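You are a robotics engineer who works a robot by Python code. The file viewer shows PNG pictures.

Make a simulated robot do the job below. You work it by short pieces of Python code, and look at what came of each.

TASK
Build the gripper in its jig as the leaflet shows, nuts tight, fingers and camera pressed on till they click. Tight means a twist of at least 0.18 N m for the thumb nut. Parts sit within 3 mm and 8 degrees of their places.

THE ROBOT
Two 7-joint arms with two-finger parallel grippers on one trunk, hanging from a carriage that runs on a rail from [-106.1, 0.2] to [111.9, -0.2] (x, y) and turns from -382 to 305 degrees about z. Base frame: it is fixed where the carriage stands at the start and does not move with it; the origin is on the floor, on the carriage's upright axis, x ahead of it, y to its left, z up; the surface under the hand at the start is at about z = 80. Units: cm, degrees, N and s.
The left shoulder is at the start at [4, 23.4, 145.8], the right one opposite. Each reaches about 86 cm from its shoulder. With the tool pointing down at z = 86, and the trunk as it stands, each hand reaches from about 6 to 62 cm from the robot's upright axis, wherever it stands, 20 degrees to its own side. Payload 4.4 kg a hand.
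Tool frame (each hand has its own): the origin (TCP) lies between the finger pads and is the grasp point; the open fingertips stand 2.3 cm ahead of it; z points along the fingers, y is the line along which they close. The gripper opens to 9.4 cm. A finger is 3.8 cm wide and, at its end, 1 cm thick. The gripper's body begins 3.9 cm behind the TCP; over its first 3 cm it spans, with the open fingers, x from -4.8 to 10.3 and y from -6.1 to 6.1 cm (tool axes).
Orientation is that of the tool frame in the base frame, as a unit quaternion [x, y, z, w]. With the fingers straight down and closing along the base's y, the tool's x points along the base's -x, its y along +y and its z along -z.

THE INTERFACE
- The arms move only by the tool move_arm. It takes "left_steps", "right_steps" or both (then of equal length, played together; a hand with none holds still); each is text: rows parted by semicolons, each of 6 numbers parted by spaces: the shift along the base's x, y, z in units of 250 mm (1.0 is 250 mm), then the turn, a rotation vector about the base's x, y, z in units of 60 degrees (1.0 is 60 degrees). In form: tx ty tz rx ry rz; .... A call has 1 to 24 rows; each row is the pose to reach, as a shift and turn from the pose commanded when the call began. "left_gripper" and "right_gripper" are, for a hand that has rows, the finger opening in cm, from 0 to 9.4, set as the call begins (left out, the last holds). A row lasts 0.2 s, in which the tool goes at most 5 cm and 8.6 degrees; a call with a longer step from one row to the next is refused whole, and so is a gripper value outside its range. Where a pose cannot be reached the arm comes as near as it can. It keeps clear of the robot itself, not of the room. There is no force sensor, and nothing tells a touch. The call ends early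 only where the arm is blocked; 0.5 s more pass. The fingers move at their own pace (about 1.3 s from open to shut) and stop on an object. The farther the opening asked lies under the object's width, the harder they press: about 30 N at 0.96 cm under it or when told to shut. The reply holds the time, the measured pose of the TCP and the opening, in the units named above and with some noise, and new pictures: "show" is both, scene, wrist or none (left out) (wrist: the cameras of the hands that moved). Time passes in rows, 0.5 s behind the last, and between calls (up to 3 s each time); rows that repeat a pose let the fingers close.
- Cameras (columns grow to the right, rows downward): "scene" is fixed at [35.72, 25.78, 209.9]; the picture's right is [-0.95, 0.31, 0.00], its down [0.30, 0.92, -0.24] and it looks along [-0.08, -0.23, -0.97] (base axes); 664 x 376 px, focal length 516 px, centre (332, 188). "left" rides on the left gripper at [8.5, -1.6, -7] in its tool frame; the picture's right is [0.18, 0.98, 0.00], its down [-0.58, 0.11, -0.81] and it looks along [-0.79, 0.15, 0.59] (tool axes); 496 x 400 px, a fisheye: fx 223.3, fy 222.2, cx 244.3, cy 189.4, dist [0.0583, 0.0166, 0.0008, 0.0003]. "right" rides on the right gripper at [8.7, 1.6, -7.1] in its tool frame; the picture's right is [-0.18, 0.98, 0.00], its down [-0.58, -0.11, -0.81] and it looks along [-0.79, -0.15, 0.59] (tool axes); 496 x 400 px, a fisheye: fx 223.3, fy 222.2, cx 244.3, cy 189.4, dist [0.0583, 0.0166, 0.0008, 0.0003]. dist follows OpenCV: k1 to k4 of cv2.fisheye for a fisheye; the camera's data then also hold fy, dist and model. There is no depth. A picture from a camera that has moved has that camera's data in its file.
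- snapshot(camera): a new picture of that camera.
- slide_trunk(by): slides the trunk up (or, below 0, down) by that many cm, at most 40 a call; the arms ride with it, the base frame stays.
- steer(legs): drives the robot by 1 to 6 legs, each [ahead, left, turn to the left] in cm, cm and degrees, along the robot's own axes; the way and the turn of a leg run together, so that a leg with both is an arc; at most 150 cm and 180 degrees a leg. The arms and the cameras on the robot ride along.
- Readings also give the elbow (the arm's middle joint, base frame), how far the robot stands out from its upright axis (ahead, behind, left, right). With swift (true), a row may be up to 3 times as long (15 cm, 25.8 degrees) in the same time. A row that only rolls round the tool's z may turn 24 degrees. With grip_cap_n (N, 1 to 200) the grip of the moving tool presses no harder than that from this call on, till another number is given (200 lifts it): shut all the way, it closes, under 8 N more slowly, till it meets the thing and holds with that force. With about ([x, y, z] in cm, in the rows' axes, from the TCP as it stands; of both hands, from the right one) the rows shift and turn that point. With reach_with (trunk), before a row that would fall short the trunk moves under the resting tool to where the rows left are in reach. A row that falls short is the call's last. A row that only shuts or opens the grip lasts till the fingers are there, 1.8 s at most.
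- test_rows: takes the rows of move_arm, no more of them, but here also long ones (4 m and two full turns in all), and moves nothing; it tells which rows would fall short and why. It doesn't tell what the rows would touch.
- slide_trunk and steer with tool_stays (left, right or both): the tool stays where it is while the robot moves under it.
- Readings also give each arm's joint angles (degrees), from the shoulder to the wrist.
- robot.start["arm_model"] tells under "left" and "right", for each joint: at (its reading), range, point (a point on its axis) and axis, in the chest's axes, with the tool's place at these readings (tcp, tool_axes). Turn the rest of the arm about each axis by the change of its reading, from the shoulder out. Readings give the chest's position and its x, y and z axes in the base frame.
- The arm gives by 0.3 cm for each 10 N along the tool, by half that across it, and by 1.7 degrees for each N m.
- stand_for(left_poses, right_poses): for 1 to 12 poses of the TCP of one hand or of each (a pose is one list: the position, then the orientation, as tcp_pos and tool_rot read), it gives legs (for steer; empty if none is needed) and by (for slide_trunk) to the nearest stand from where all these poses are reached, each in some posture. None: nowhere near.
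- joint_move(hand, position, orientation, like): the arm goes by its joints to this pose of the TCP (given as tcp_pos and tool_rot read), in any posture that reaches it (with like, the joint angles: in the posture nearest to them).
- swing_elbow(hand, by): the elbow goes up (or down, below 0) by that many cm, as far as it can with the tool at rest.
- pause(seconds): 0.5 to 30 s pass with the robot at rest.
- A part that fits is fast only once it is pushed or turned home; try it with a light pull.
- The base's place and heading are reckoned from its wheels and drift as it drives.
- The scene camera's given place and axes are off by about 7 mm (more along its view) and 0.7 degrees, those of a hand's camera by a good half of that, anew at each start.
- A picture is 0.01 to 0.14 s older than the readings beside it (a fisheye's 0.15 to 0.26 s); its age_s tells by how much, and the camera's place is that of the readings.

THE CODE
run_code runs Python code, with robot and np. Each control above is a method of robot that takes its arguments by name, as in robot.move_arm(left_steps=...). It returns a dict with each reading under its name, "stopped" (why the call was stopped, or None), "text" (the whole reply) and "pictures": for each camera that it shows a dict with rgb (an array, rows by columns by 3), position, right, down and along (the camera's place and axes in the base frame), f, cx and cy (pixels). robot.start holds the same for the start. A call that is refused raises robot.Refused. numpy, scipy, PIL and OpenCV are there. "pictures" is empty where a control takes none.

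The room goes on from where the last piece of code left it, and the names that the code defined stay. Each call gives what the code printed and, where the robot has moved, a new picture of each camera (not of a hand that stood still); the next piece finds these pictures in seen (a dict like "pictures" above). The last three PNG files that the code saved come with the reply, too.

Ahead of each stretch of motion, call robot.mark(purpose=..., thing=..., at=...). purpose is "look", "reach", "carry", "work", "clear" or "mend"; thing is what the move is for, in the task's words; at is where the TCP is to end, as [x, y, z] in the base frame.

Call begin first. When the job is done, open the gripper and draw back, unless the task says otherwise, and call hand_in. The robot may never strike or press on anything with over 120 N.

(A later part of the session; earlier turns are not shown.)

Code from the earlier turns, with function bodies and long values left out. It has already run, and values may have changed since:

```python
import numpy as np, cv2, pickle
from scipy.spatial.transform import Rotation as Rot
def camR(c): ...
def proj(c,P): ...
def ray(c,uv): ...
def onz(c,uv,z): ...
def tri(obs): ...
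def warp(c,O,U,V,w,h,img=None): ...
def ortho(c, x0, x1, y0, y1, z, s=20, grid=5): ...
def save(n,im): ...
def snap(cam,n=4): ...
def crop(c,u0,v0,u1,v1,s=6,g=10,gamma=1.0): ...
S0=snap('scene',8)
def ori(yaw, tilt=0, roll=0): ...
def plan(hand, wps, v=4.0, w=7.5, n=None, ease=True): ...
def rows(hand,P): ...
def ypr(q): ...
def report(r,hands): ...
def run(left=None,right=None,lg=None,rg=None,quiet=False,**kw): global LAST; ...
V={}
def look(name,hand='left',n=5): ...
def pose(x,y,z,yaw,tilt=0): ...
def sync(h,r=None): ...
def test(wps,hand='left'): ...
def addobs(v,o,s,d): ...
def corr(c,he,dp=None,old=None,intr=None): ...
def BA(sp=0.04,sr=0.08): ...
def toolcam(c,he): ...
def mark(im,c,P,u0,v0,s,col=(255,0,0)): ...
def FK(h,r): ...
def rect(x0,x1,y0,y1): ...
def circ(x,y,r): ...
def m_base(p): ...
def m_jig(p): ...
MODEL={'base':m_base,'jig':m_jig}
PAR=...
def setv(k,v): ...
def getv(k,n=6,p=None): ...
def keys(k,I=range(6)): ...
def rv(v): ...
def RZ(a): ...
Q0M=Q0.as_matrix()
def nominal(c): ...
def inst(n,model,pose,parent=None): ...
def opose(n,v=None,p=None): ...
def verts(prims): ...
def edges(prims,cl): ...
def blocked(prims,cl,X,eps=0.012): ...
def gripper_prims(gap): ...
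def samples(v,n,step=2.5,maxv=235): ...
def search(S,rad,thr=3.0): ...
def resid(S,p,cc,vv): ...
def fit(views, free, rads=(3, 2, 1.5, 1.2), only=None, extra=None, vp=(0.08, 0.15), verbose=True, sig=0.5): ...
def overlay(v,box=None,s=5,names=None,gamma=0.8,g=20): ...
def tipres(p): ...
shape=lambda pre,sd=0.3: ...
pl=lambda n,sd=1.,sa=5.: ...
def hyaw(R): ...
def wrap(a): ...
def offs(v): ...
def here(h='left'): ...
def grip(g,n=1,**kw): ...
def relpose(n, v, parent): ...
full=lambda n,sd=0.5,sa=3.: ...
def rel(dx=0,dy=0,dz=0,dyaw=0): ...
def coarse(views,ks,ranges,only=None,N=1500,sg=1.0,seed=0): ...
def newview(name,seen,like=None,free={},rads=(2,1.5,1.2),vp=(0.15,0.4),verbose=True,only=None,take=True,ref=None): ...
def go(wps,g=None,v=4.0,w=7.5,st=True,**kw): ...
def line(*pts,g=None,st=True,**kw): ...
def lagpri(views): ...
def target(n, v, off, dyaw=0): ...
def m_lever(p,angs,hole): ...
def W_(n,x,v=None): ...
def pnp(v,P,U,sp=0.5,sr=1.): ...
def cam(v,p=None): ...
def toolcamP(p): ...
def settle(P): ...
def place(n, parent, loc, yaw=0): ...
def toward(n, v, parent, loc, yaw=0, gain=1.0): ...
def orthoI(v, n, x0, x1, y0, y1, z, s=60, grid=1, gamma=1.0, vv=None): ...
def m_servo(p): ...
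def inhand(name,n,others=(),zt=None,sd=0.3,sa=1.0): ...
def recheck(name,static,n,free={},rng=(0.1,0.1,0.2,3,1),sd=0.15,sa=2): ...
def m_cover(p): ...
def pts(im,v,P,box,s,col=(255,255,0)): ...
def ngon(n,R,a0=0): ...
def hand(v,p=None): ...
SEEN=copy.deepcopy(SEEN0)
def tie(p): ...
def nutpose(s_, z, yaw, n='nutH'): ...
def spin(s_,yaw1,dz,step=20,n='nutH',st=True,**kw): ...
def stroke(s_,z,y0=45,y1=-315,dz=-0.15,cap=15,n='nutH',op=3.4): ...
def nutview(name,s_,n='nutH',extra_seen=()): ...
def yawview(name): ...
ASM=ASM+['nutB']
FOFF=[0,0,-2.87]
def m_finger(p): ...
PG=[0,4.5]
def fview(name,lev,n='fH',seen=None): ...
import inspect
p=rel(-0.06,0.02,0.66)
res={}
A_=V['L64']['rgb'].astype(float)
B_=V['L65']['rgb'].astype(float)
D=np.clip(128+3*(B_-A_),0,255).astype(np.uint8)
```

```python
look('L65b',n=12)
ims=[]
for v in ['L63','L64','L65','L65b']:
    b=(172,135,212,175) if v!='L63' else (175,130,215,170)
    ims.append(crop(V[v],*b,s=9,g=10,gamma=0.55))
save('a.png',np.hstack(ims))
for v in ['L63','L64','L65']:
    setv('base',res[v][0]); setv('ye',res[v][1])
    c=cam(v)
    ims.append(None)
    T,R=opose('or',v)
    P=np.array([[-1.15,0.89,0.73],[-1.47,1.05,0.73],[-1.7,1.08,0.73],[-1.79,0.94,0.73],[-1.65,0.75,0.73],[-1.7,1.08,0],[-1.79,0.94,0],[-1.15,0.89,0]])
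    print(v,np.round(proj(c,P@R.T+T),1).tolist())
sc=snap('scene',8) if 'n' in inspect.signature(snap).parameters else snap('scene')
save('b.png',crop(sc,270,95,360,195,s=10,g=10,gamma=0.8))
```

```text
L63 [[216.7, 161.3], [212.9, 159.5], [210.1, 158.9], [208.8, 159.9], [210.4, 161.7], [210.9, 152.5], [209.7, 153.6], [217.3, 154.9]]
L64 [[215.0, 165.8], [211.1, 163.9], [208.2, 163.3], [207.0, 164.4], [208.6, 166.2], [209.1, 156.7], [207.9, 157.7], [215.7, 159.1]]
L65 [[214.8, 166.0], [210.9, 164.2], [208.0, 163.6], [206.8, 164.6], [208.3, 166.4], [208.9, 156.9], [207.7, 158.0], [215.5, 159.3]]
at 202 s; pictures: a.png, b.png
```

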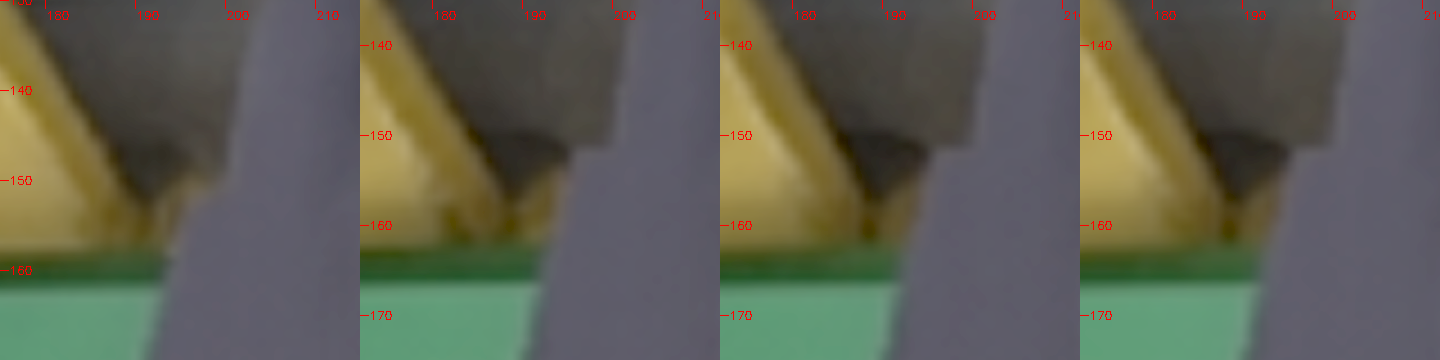

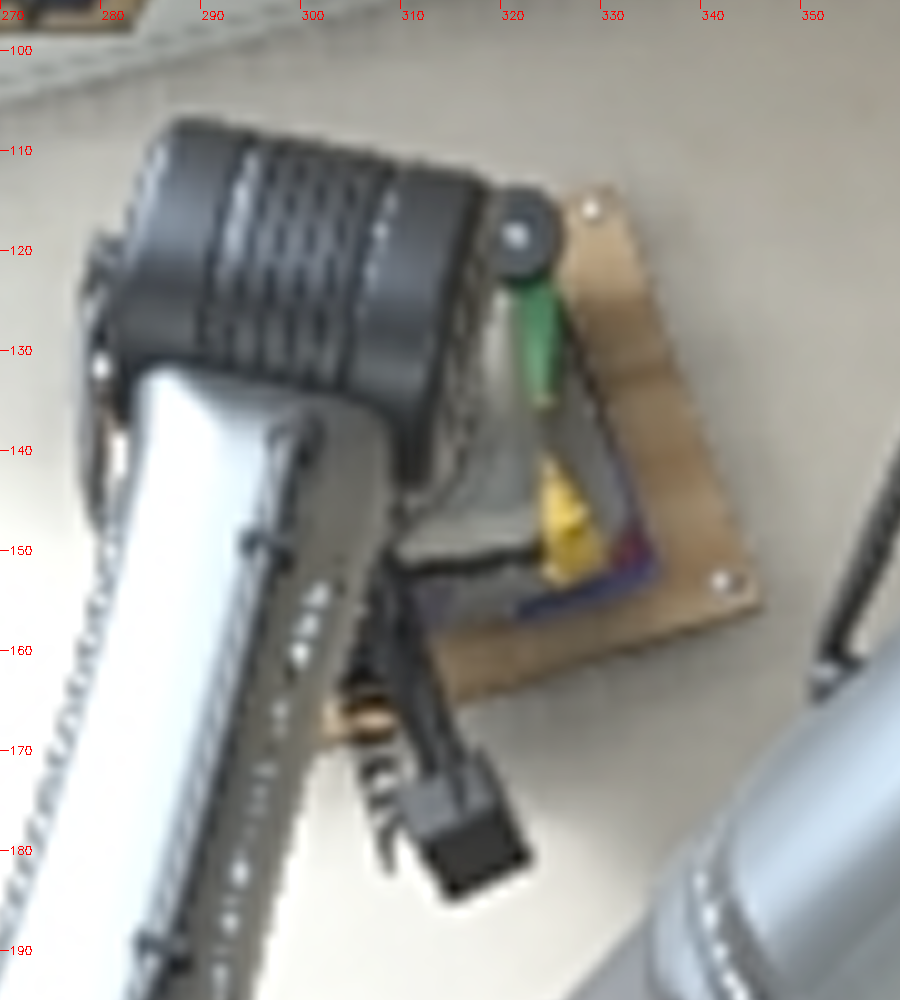

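```python
setv('base',res['L65'][0]); setv('ye',res['L65'][1]); PAR['or.5']=-10.2
def fview(name,lev,n='fH',seen=None,other='ye'):
    newview(name,(seen or ASM)+[n],vp=(0.15,0.2),free={**pl('base',0.05,0.15),other+'.5':1.5,**full(n,0.06,0.7)},verbose=False)
    fit([name],{**pl('base',0.05,0.15),other+'.5':1.5,**full(n,0.06,0.7)},vp=(0.15,0.2),rads=(1.5,1.2),verbose=False)
    print(name,'on peg',relpose(n,name,lev)-(PG+[0,0,0,0]),'in hand',getv(n),'offs',offs(name),'base',getv('base')[[0,1,5]],other,round(PAR[other+'.5'],2))
p=toward('fH','L65','or',[0,4.5,2.27],0); print(p,here())
robot.mark(purpose='mend',thing='first finger',at=[float(x) for x in p[:3]])
line(p)
fview('L66','or')
```

```text
[  29.325  -13.499   89.543 -100.053    0.       0.   ] [  29.508  -13.495   89.442 -100.307    0.       0.   ]
left t 202.6 tcp [29.32, -13.56, 89.55] err [-0.   -0.06  0.01] rot err [ 0.07 -0.09 -0.25] gap 2.13 j [12.3, 49.4, -59.0, 119.0, 34.7, -81.3, 20.6] elbow [44.36, 14.36, 113.55] chest z 138.67 stopped None
L66 on peg [ 0.087  0.141  2.348  0.475  0.237 -0.362] in hand [ 0.033  0.002 -2.912 -0.343  0.557 88.871] offs [ 0.295  0.159 -0.015  0.515] base [ 0.013 -0.05  -0.044] ye 11.82
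at 203 s; pictures: scene
```

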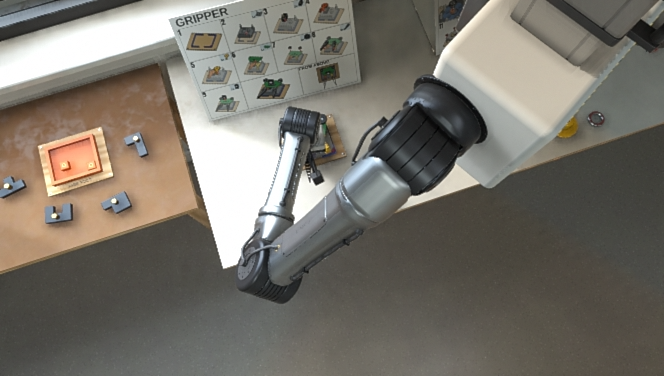

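```python
save('a.png',overlay('L66',(110,65,310,220),6))
A_=V['L65']['rgb'].astype(float);B_=V['L66']['rgb'].astype(float)
D=np.clip(128+3*(B_-A_),0,255).astype(np.uint8)
save('b.png',crop(D,0,0,496,400,s=2.5,g=20))
for v in ['L61','L62','L63','L64','L65','L66']:
    print(v,'cmd',V[v]['cmd'][0],'tcp',V[v]['tcp'],'campos',np.round(V[v]['position'],2),'dev',getv(v),'offs',offs(v))
```

```text
L61 cmd [25.8 -7.5 91. ] tcp [25.83 -7.51 91.1 ] campos [ 28.77 -15.68  98.08] dev [ 0.027 -0.033  0.063  0.023 -0.036  0.103] offs [ 0.026 -0.085  0.144  0.879]
L62 cmd [23.499 -1.263 82.775] tcp [23.46 -1.35 82.82] campos [27.17 -9.06 89.81] dev [ 0.051 -0.003 -0.041  0.052 -0.022  0.032] offs [ 0.05  -0.037  0.013  0.512]
L63 cmd [ 29.598 -13.472  89.826] tcp [ 29.52 -13.49  89.93] campos [29.52 -4.8  96.98] dev [ 0.068  0.079 -0.043 -0.226 -0.167 -0.355] offs [0.033 0.097 0.075 0.513]
L64 cmd [ 29.568 -13.515  88.782] tcp [ 29.62 -13.61  89.26] campos [29.64 -4.88 96.29] dev [ 0.054  0.027 -0.009 -0.174 -0.015 -0.072] offs [0.132 0.005 0.522 0.677]
L65 cmd [ 29.508 -13.495  89.442] tcp [ 29.54 -13.43  89.43] campos [29.61 -4.81 96.38] dev [ 0.143 -0.026 -0.105 -0.162 -0.007  0.091] offs [ 0.205  0.022 -0.096  0.884]
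L66 cmd [ 29.325 -13.499  89.543] tcp [ 29.32 -13.56  89.55] campos [29.45 -4.92 96.5 ] dev [ 0.233  0.188 -0.035 -0.139  0.025 -0.028] offs [ 0.295  0.159 -0.015  0.515]
at 203 s; pictures: a.png, b.png
```

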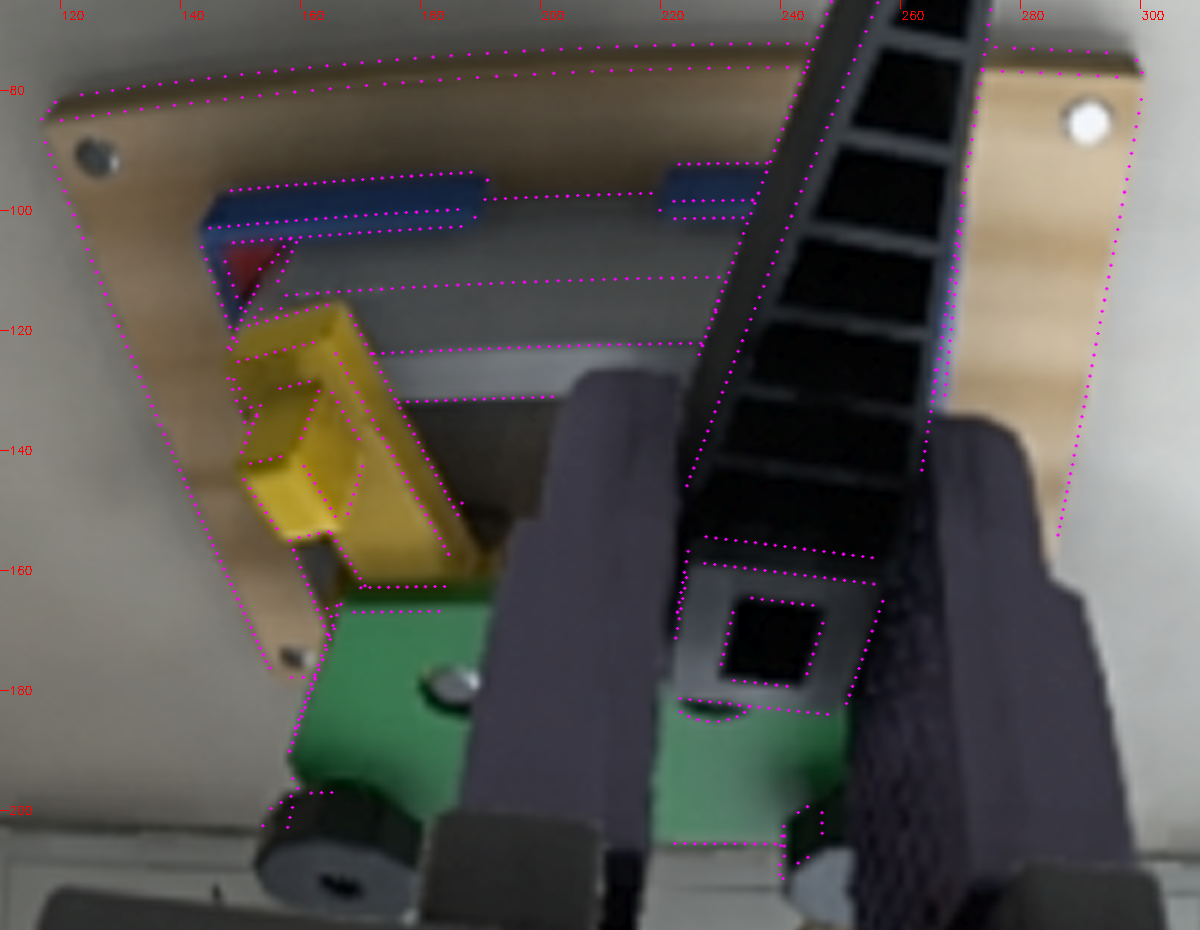

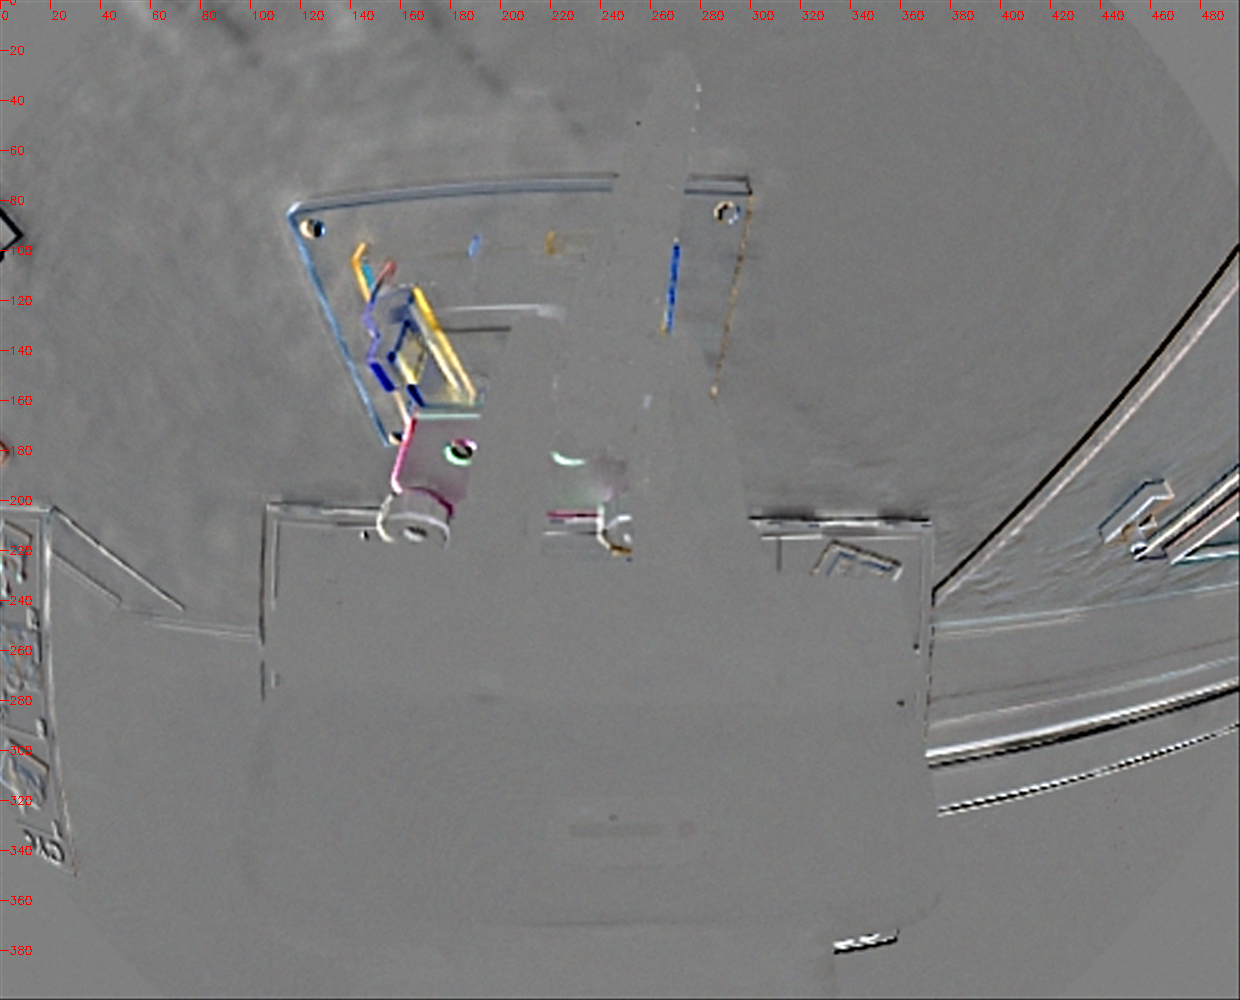

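```python
for v in ['L63','L64','L65','L66']:
    setv('base',[0.03,-0.03,0.844,0,0,-0.04]); PAR['ye.5']=14 if v in('L63','L64') else 12
    for it in range(2):
        SD=fit([v],{'base.0':(0.0,0.1),'base.1':(0.0,0.1),'base.5':(0.0,0.4),'ye.5':(13,2)},vp=(0.5,1.0),rads=(2,1.5,1.2),verbose=False)
    x=relpose('fH',v,'or')-(PG+[0,0,0,0])
    print(v,x,'dev',getv(v),'sd',np.round([SD[k] for k in keys(v)],3),'base',getv('base')[[0,1,5]],'ye',round(PAR['ye.5'],2))
    print('    hand',hand(v)[0],Rot.from_matrix(hand(v)[1]@Q0M.T@RZ(100)).as_rotvec(degrees=True))
```

```text
L63 [ 0.069  0.068  2.692  0.021  0.153 -0.539] dev [ 0.081  0.115 -0.072 -0.569 -0.112 -0.508] sd [0.035 0.022 0.026 0.16  0.165 0.099] base [ 0.052  0.006 -0.285] ye 14.16
    hand [ 29.644 -13.34   89.873] [-0.56  -0.095  0.046]
L64 [ 0.176 -0.045  2.096  0.234  0.404 -0.426] dev [ 0.074  0.056 -0.036 -0.471  0.11  -0.144] sd [0.032 0.02  0.024 0.153 0.161 0.094] base [ 0.043  0.002 -0.147] ye 13.85
    hand [ 29.72  -13.481  89.277] [-0.304  0.111  0.297]
L65 [ 0.156  0.048  2.137  0.084  0.274 -0.069] dev [ 0.155  0.014 -0.133 -0.514  0.07   0.078] sd [0.031 0.021 0.024 0.163 0.153 0.091] base [ 0.049 -0.049 -0.237] ye 12.35
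    hand [ 29.725 -13.433  89.317] [-0.474  0.01   0.565]
L66 [ 0.12   0.138  2.306  0.11   0.547 -0.518] dev [ 0.307  0.213 -0.078 -0.444  0.396 -0.205] sd [0.033 0.02  0.025 0.151 0.162 0.095] base [ 0.035 -0.031 -0.068] ye 11.51
    hand [ 29.694 -13.315  89.486] [-0.4    0.275  0.286]
at 203 s; pictures: none, as the robot has not moved
```

```python
p=rel(1.25,-0.25,0.6)
robot.mark(purpose='look',thing='orange lever peg',at=[float(x) for x in p[:3]])
line(p)
newview('L67',ASM+['fH'],vp=(0.3,0.5),free={**pl('base',0.05,0.2),'ye.5':1.5},verbose=True)
save('a.png',overlay('L67',(130,85,290,215),7.5))
save('b.png',crop(V['L67'],130,85,290,215,s=7.5,g=10,gamma=0.7))
```

```text
left t 203.4 tcp [30.63, -13.87, 90.17] err [ 0.06 -0.12  0.03] rot err [-0.09 -0.07 -0.25] gap 2.13 j [13.1, 50.5, -58.2, 118.8, 36.5, -81.1, 19.5] elbow [44.79, 14.67, 113.71] chest z 138.67 stopped None
base.0=0.030(0.018) base.1=-0.018(0.013) base.5=-0.184(0.143) ye.5=11.966(0.282)
L67 [ 0.147  0.164 -0.041 -0.45  -0.003 -0.119] n 723 mad 0.23
at 203 s; pictures: scene, left, a.png, b.png
```

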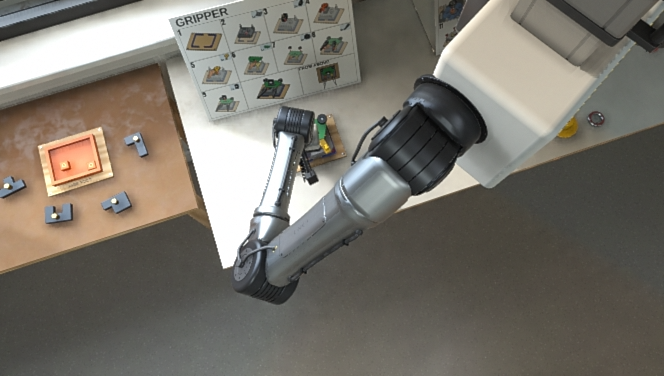

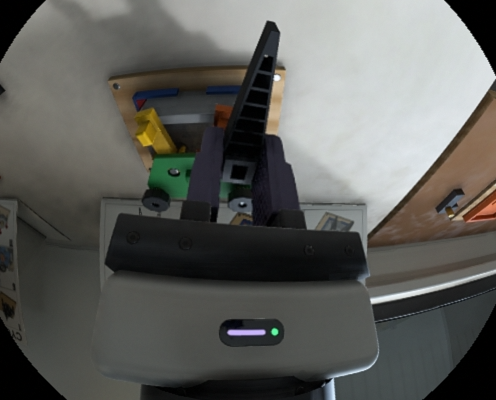

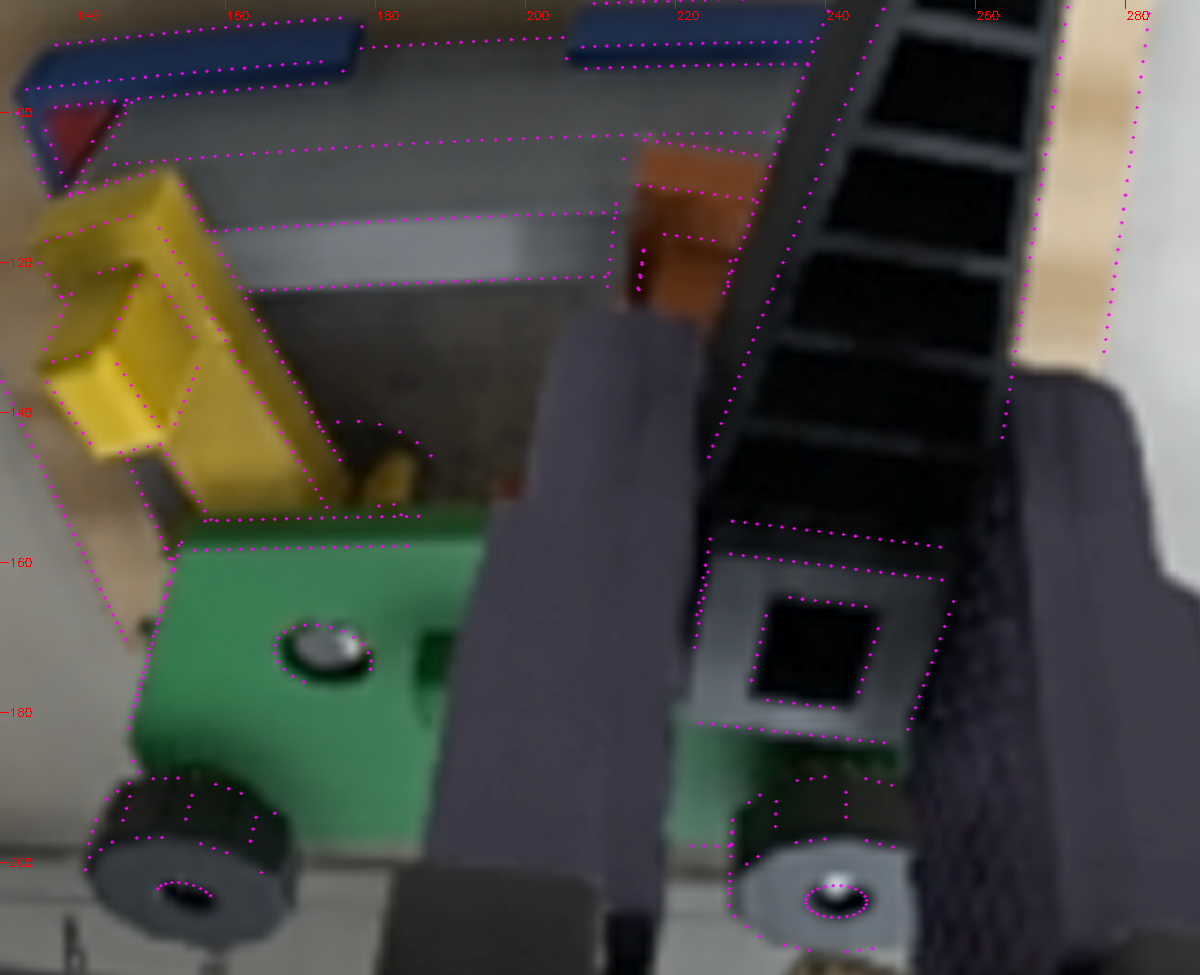

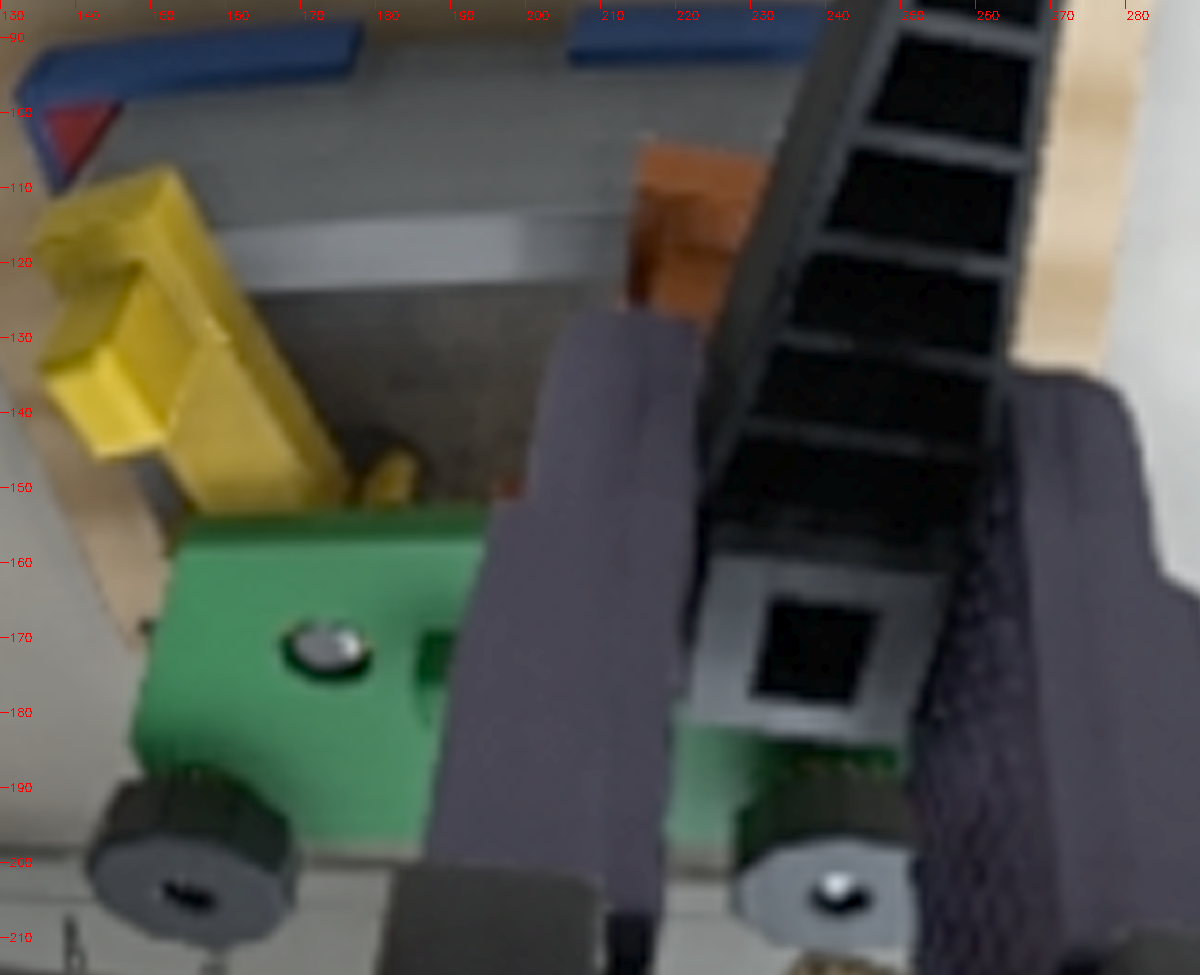

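```python
PAR['or.5']=-11.8
for it in range(2):
    fit(['L67'],{**pl('base',0.05,0.2),'ye.5':1.5,'or.5':2.,'or.0':(1.80,0.02),'or.1':(-0.38,0.03),'or.3':(0,0.7)},vp=(0.3,0.5),rads=(2,1.5,1.2))
print(relpose('fH','L67','or')-(PG+[0,0,0,0]),offs('L67'))
save('a.png',overlay('L67',(195,90,250,140),18,gamma=0.7))
save('b.png',overlay('L67',(125,100,190,160),16,gamma=0.7))
# relative offsets in earlier views with this lever angle
for v in ['L63','L64','L65','L66']: print(v,relpose('fH',v,'or')-(PG+[0,0,0,0]))
```

```text
base.0=0.029(0.018) base.1=-0.017(0.013) base.5=-0.236(0.152) ye.5=12.047(0.297) or.5=-11.787(0.385) or.0=1.800(0.020) or.1=-0.386(0.026) or.3=0.185(0.408)
L67 [ 0.142  0.159 -0.038 -0.418 -0.031 -0.131] n 738 mad 0.23
base.0=0.029(0.018) base.1=-0.017(0.013) base.5=-0.280(0.152) ye.5=12.111(0.297) or.5=-11.725(0.385) or.0=1.800(0.020) or.1=-0.386(0.026) or.3=0.174(0.408)
L67 [ 0.139  0.16  -0.036 -0.422 -0.043 -0.129] n 738 mad 0.22
[ 1.138  0.077  2.968 -0.032  0.146  1.281] [0.215 0.114 0.018 0.397]
L63 [-0.043  0.119  2.678 -0.153  0.119  0.981]
L64 [0.049 0.006 2.083 0.052 0.375 1.231]
L65 [ 0.05   0.047  2.123 -0.094  0.241  1.499]
L66 [-0.019  0.157  2.292 -0.077  0.515  1.218]
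at 203 s; pictures: a.png, b.png
```

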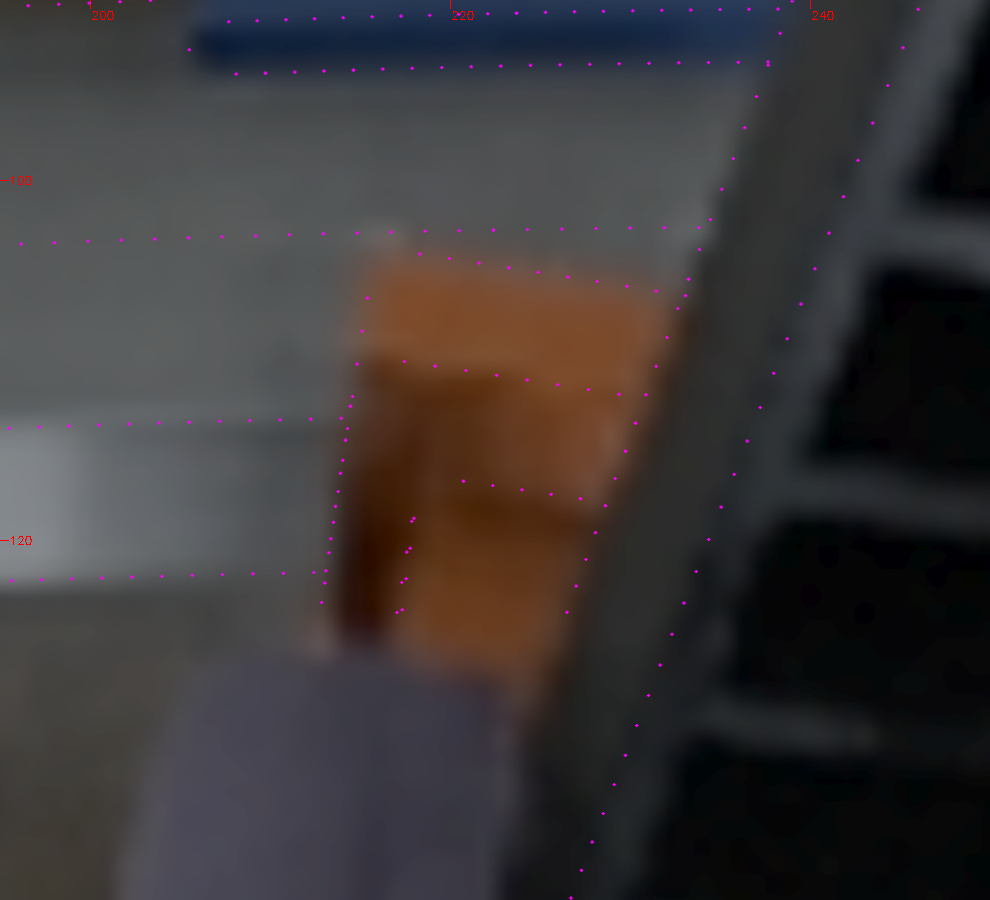

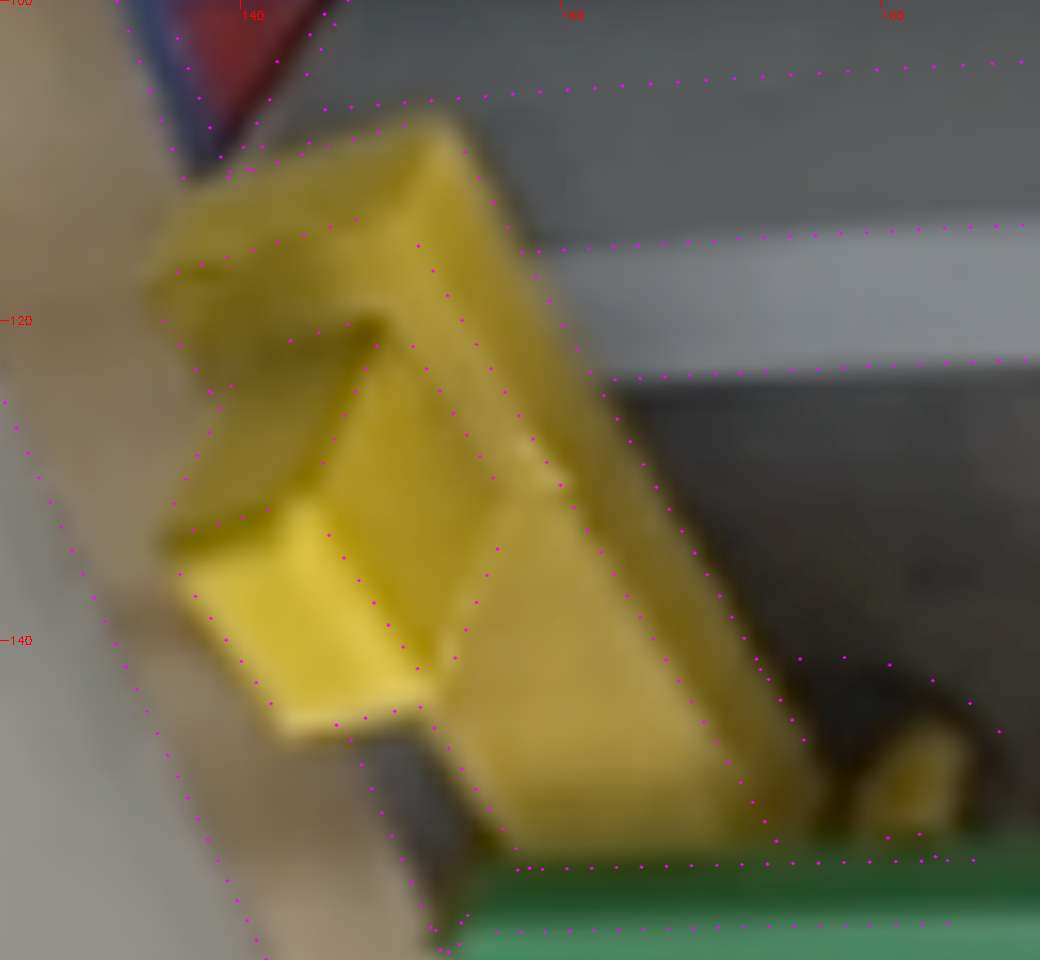

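```python
PAR['or.3']=0.
def fview(name,lev,n='fH',seen=None,other='ye'):
    fr=lambda:{'base.0':0.04,'base.1':0.05,'base.5':0.12,other+'.5':0.7}
    newview(name,(seen or ASM)+[n],vp=(0.3,0.5),free={**fr(),**full(n,0.05,0.5)},verbose=False)
    fit([name],{**fr(),**full(n,0.05,0.5)},vp=(0.3,0.5),rads=(1.5,1.2),verbose=False)
    print(name,'on peg',relpose(n,name,lev)-(PG+[0,0,0,0]),'in hand',getv(n),'offs',offs(name),'base',getv('base')[[0,1,5]],other,round(PAR[other+'.5'],2))
p=toward('fH','L67','or',[-0.04,4.5,2.36],0); print(p,here())
robot.mark(purpose='mend',thing='first finger',at=[float(x) for x in p[:3]])
m=(here()+p)/2; m[2]=here()[2]-0.1
line(m,p)
fview('L68','or')
```

```text
[  29.408  -13.569   89.522 -101.333    0.       0.   ] [  30.575  -13.749   90.143 -100.053    0.       0.   ]
left t 204.2 tcp [29.44, -13.5, 89.5] err [ 0.03  0.07 -0.02] rot err [-0.09 -0.07  0.21] gap 2.13 j [12.4, 49.4, -59.2, 118.9, 34.7, -81.2, 19.9] elbow [44.27, 14.61, 113.27] chest z 138.68 stopped None
L68 on peg [-0.181  0.037  2.352  0.129 -0.11   0.686] in hand [ 0.038 -0.003 -2.916 -0.306  0.54  88.823] offs [0.067 0.175 0.015 1.05 ] base [ 0.011 -0.025 -0.358] ye 12.39
at 204 s; pictures: scene, left
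```

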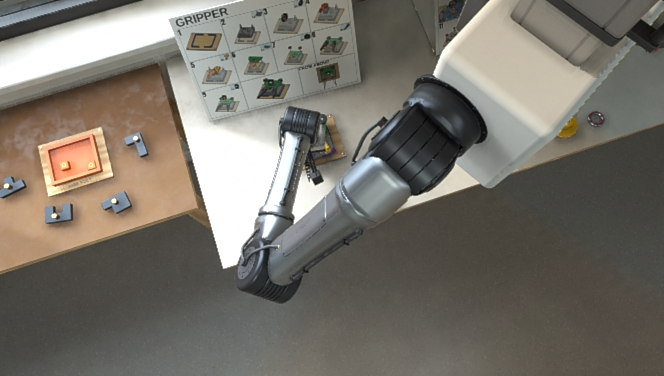

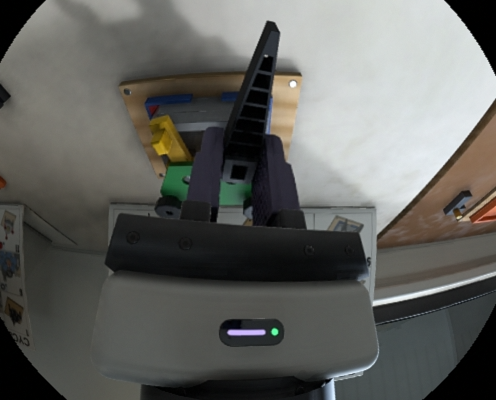

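```python
a=rel(0.15,-0.045,-0.05,-0.5); b=a+[0,0,-0.25,0,0,0]; c=a+[0,0,-0.5,0,0,0]
robot.mark(purpose='carry',thing='first finger',at=[float(x) for x in c[:3]])
line(a,b,c)
fview('L69','or')
```

```text
left t 205.3 tcp [29.58, -13.64, 88.78] err [ 0.02 -0.03 -0.19] rot err [ 0.07 -0.09  0.23] gap 2.13 j [12.4, 49.0, -59.5, 117.6, 34.5, -80.4, 18.9] elbow [44.28, 14.34, 113.1] chest z 138.67 stopped None
L69 on peg [ 0.024  0.02   1.758 -0.022 -0.128  0.182] in hand [ 0.036 -0.    -2.912 -0.336  0.511 88.863] offs [ 0.089  0.172 -0.034  1.034] base [-0.006 -0.02  -0.33 ] ye 12.21
at 205 s; pictures: scene, left
```

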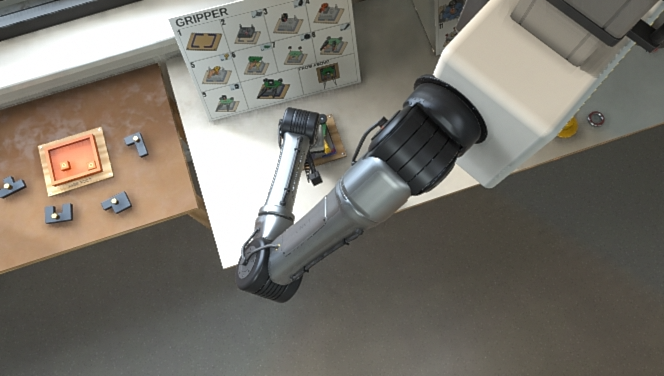

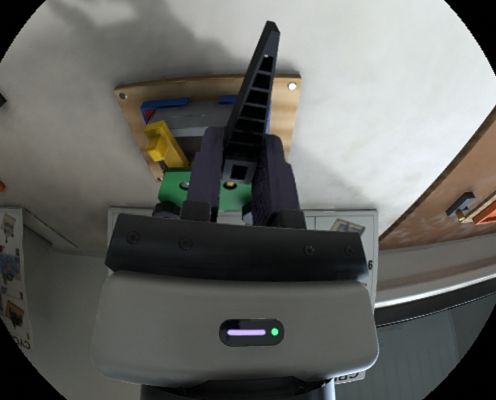

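```python
print([ (np.round(p[0],2).tolist()[:8],round(p[1],2),round(p[2],2)) for p in MODEL['cover'](PAR)][:3])
h=here(); P=[h+[0,0,-d,0,0,0] for d in (0.4,0.8,1.15,1.45,1.7,1.93)]
robot.mark(purpose='work',thing='first finger',at=[float(h[0]),float(h[1]),float(h[2]-1.03)])
line(*P)
fview('L70','or')
save('a.png',overlay('L70',(110,65,310,230),6))
```

```text
[([[-4.79, -4.19], [4.79, -4.19], [4.79, -2.02], [2.98, 1.38], [-2.98, 1.38], [-4.79, -2.02]], 0, np.float64(0.43)), ([[-0.61, -0.8], [0.61, -0.8], [0.61, -0.04], [-0.61, -0.04]], np.float64(0.43), np.float64(1.29)), ([[-3.67, -3.2], [-3.69, -3.11], [-3.72, -3.03], [-3.77, -2.97], [-3.84, -2.91], [-3.92, -2.88], [-4.0, -2.87], [-4.09, -2.88]], np.float64(0.43), np.float64(0.43))]
left t 206.9 tcp [29.72, -13.56, 88.01] err [0.16 0.05 0.97] rot err [0.02 0.16 0.07] gap 2.13 j [12.0, 48.5, -59.7, 116.1, 34.1, -79.0, 18.3] elbow [43.63, 14.5, 112.85] chest z 138.75 stopped None
L70 on peg [ 0.007 -0.002  0.807 -0.119  0.094  0.087] in hand [ 0.034 -0.001 -2.917 -0.324  0.572 88.874] offs [0.076 0.137 0.949 0.888] base [-0.016 -0.038 -0.373] ye 12.26
at 207 s; pictures: scene, left, a.png
```

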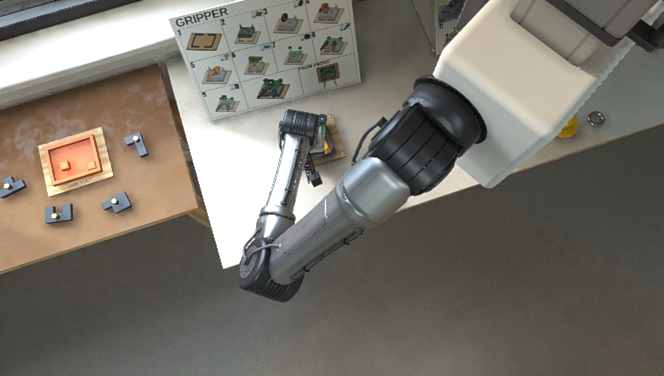

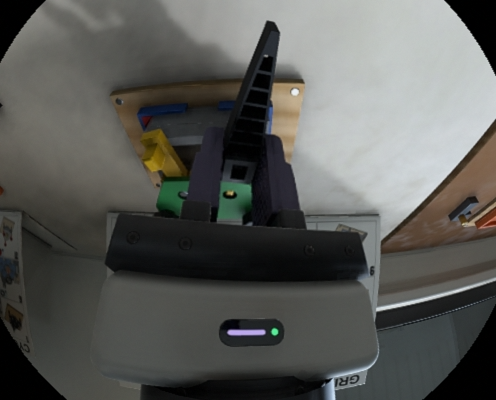

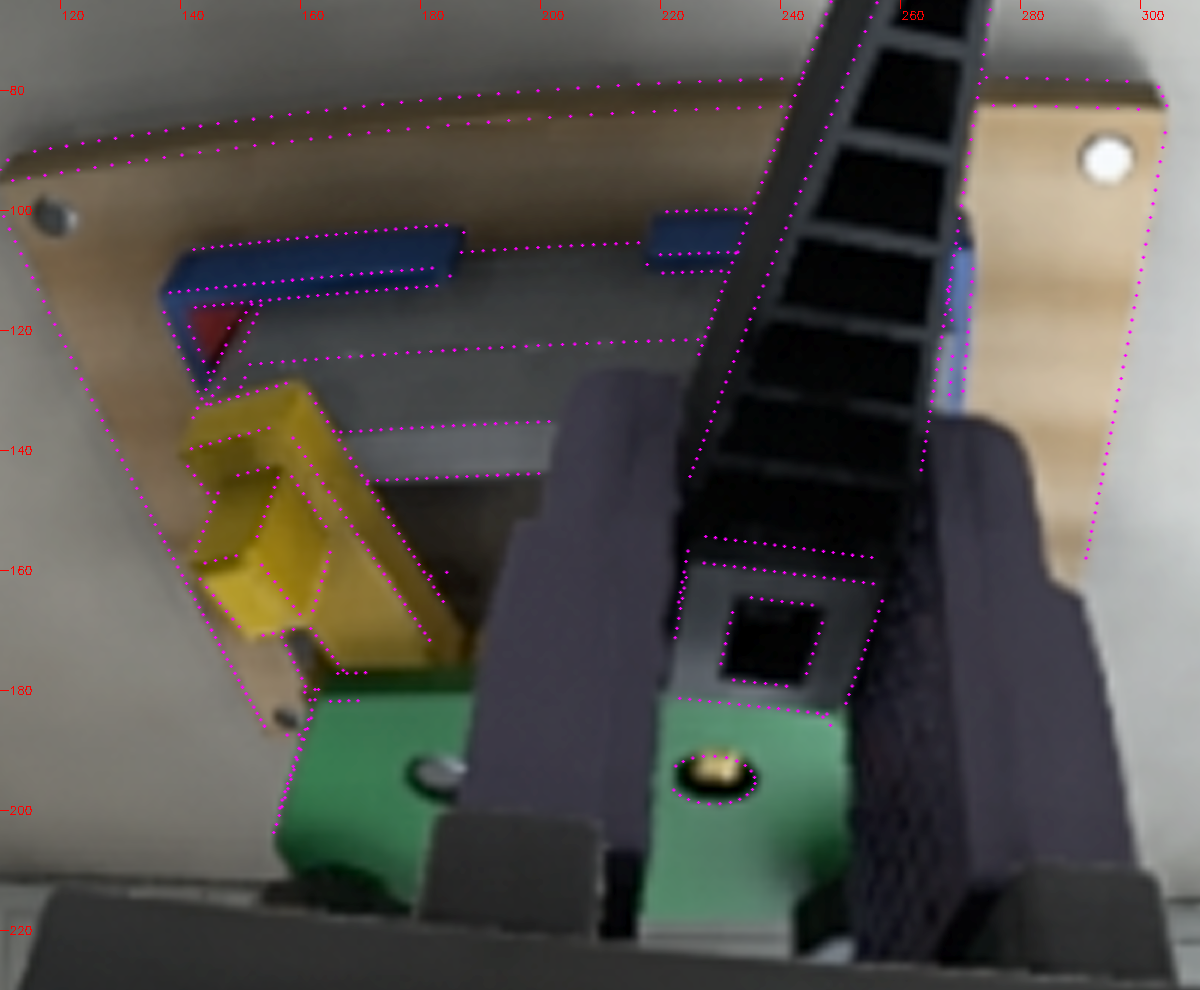

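```python
print([(round(p[1],2),round(p[2],2)) for p in MODEL['jig'](PAR)],[(round(p[1],2),round(p[2],2)) for p in MODEL['base'](PAR)])
h=here(); P=[h+[0,0,d,0,0,0] for d in (0.6,1.05,1.45)]
robot.mark(purpose='work',thing='first finger (light pull check)',at=[float(x) for x in P[-1][:3]])
line(*P)
look('L71'); SEEN['L71']=ASM+['fH']; hand('L71')
coarse(['L71'],keys('L71',[0,1,2,5]),[0.3,0.3,0.3,1.],only=['jig'])
fit(['L71'],{},vp=(0.3,0.5),only=['jig'])
B70=getv('base').copy()
print(coarse(['L71'],keys('base',[1,2,3,4]),[0.1,0.5,3,3],only=['base','cov','ye','nutA','nutB'],N=3000))
fit(['L71'],{**full('base',0.3,2.),**full('fH',0.1,1.),'ye.5':1.},vp=(0.3,0.5))
print(relpose('fH','L71','or')-(PG+[0,0,0,0]),offs('L71'))
save('a.png',overlay('L71',(110,65,310,230),6))
```

```text
[(0, np.float64(0.75)), (np.float64(0.75), np.float64(1.73)), (np.float64(0.75), np.float64(1.73)), (np.float64(0.75), np.float64(1.73)), (np.float64(0.75), np.float64(1.73)), (np.float64(0.75), np.float64(1.73)), (np.float64(0.75), np.float64(1.73)), (np.float64(0.75), np.float64(1.73)), (np.float64(0.75), np.float64(1.73)), (np.float64(0.75), np.float64(1.73))] [(0, np.float64(2.1)), (np.float64(2.1), np.float64(3.48)), (np.float64(2.1), np.float64(2.1)), (np.float64(2.1), np.float64(2.1)), (np.float64(2.1), np.float64(3.5)), (np.float64(3.5), np.float64(4.72)), (np.float64(4.72), np.float64(4.82)), (np.float64(2.1), np.float64(4.42)), (np.float64(4.42), np.float64(6.02)), (np.float64(6.02), np.float64(6.12)), (np.float64(2.1), np.float64(4.42)), (np.float64(4.42), np.float64(6.02)), (np.float64(6.02), np.float64(6.12))]
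left t 208.2 tcp [29.5, -13.68, 88.41] err [-0.06 -0.07 -0.08] rot err [ 0.23 -0.11  0.23] gap 2.13 j [12.3, 48.6, -59.6, 116.8, 34.3, -80.2, 18.6] elbow [43.68, 14.18, 112.75] chest z 138.7 stopped None

L71 [ 0.011  0.043 -0.057 -0.414 -0.445  0.038] n 240 mad 0.28
(array([-0.083,  0.17 ,  0.551, -0.67 ]), 367, 593)
base.0=0.012(0.022) base.1=-0.057(0.035) base.2=1.060(0.041) base.3=0.926(0.348) base.4=-0.910(0.330) base.5=-0.392(0.342) fH.0=0.033(0.019) fH.1=-0.001(0.009) fH.2=-2.917(0.014) fH.3=-0.299(0.207) fH.4=0.630(0.386) fH.5=88.890(0.099) ye.5=11.696(0.424)
L71 [ 0.011  0.043 -0.058 -0.42  -0.44   0.037] n 599 mad 0.23
[-0.014  0.025  0.911 -0.505  0.409  0.253] [-0.006  0.046 -0.071  1.016]
at 208 s; pictures: scene, left, a.png
```

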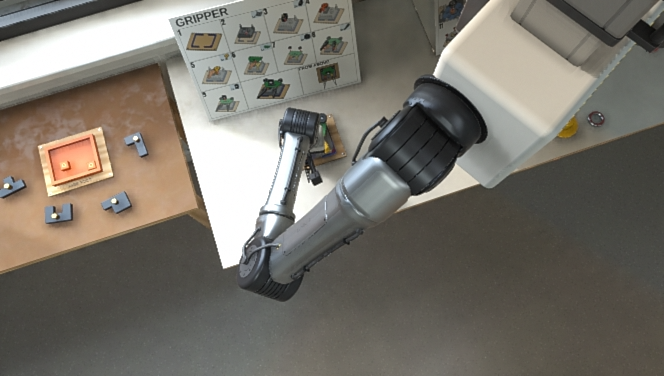

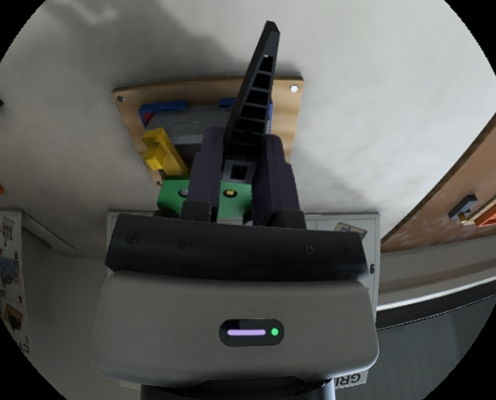

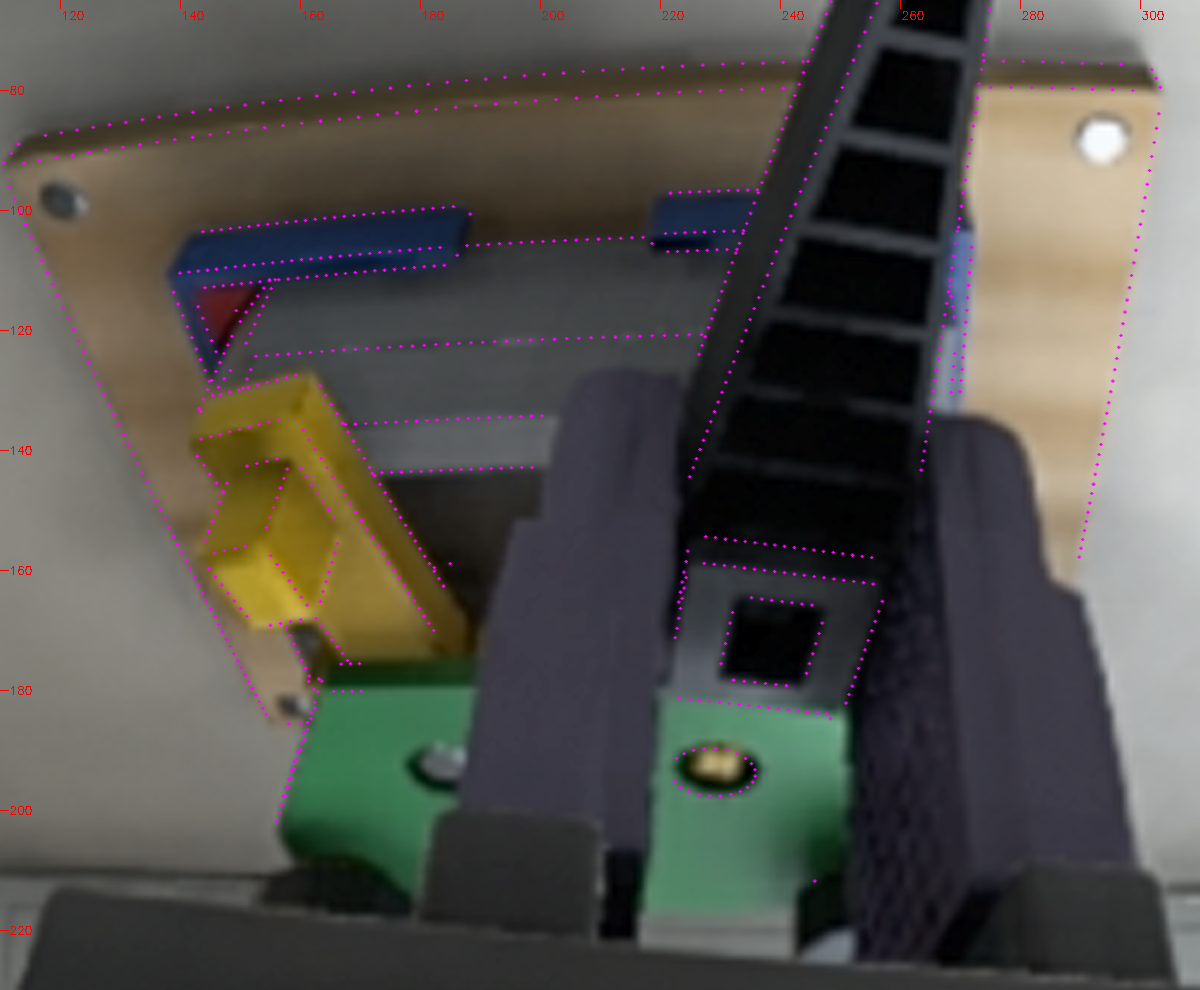

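```python
setv('base',B70)
for dy in(-90,90):
    t=target('f20',None,FOFF,dy); print(dy,t)
test([(29.5,-13.6,91.5,-102),(15,-8,92,-97),(-0.37,-1.93,87,-92),(-0.37,-1.93,82.8,-92)])
test([(29.5,-13.6,91.5,-102),(27,-13.5,91.5,-180),(24,-13.5,91,-258),(24,-13.5,87,-258)])
```

```text
-90 [  -0.37    -1.932   82.775 -271.576    0.       0.   ]
90 [ -0.37   -1.932  82.775 -91.576   0.      0.   ]
at 208 s; pictures: scene
```

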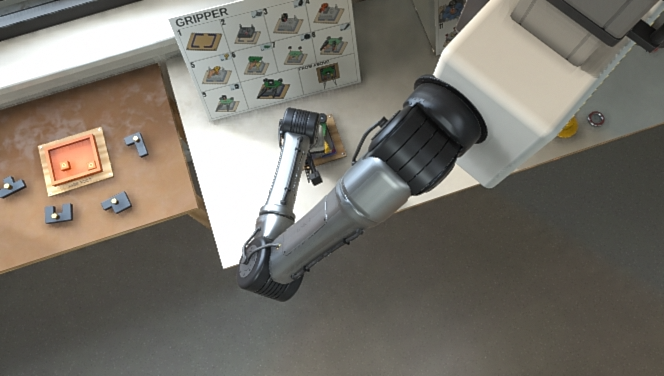

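```python
print(test([(29.5,-13.6,91.5,-102),(15,-8,92,-97),(-0.37,-1.93,87,-92),(-0.37,-1.93,82.8,-92)]))
print(test([(29.5,-13.6,91.5,-102),(15,-8,92,-97),(-0.37,-1.93,87,-92),(-0.37,-1.93,82.8,-92),(-0.37,-1.93,88,-92),(8,-3,92,-150),(16,-7,92,-200),(24,-13.5,91,-258),(24,-13.5,87,-258)]))
print(test([(29.5,-13.6,91.5,-102),(15,-8,92,-187),(-0.37,-1.93,87,-272),(-0.37,-1.93,82.8,-272)]))
c=V['L49']; save('a.png',crop(V['L49'],0,0,496,400,s=2.4,g=20,gamma=0.8)); save('b.png',crop(V['L50'],0,0,496,400,s=2.4,g=20,gamma=0.8))
save('c.png',ortho(S0,-15,35,-35,10,80,s=20))
```

```text
every row is in reach
every row is in reach
every row is in reach
at 208 s; pictures: scene, a.png, b.png, c.png
```

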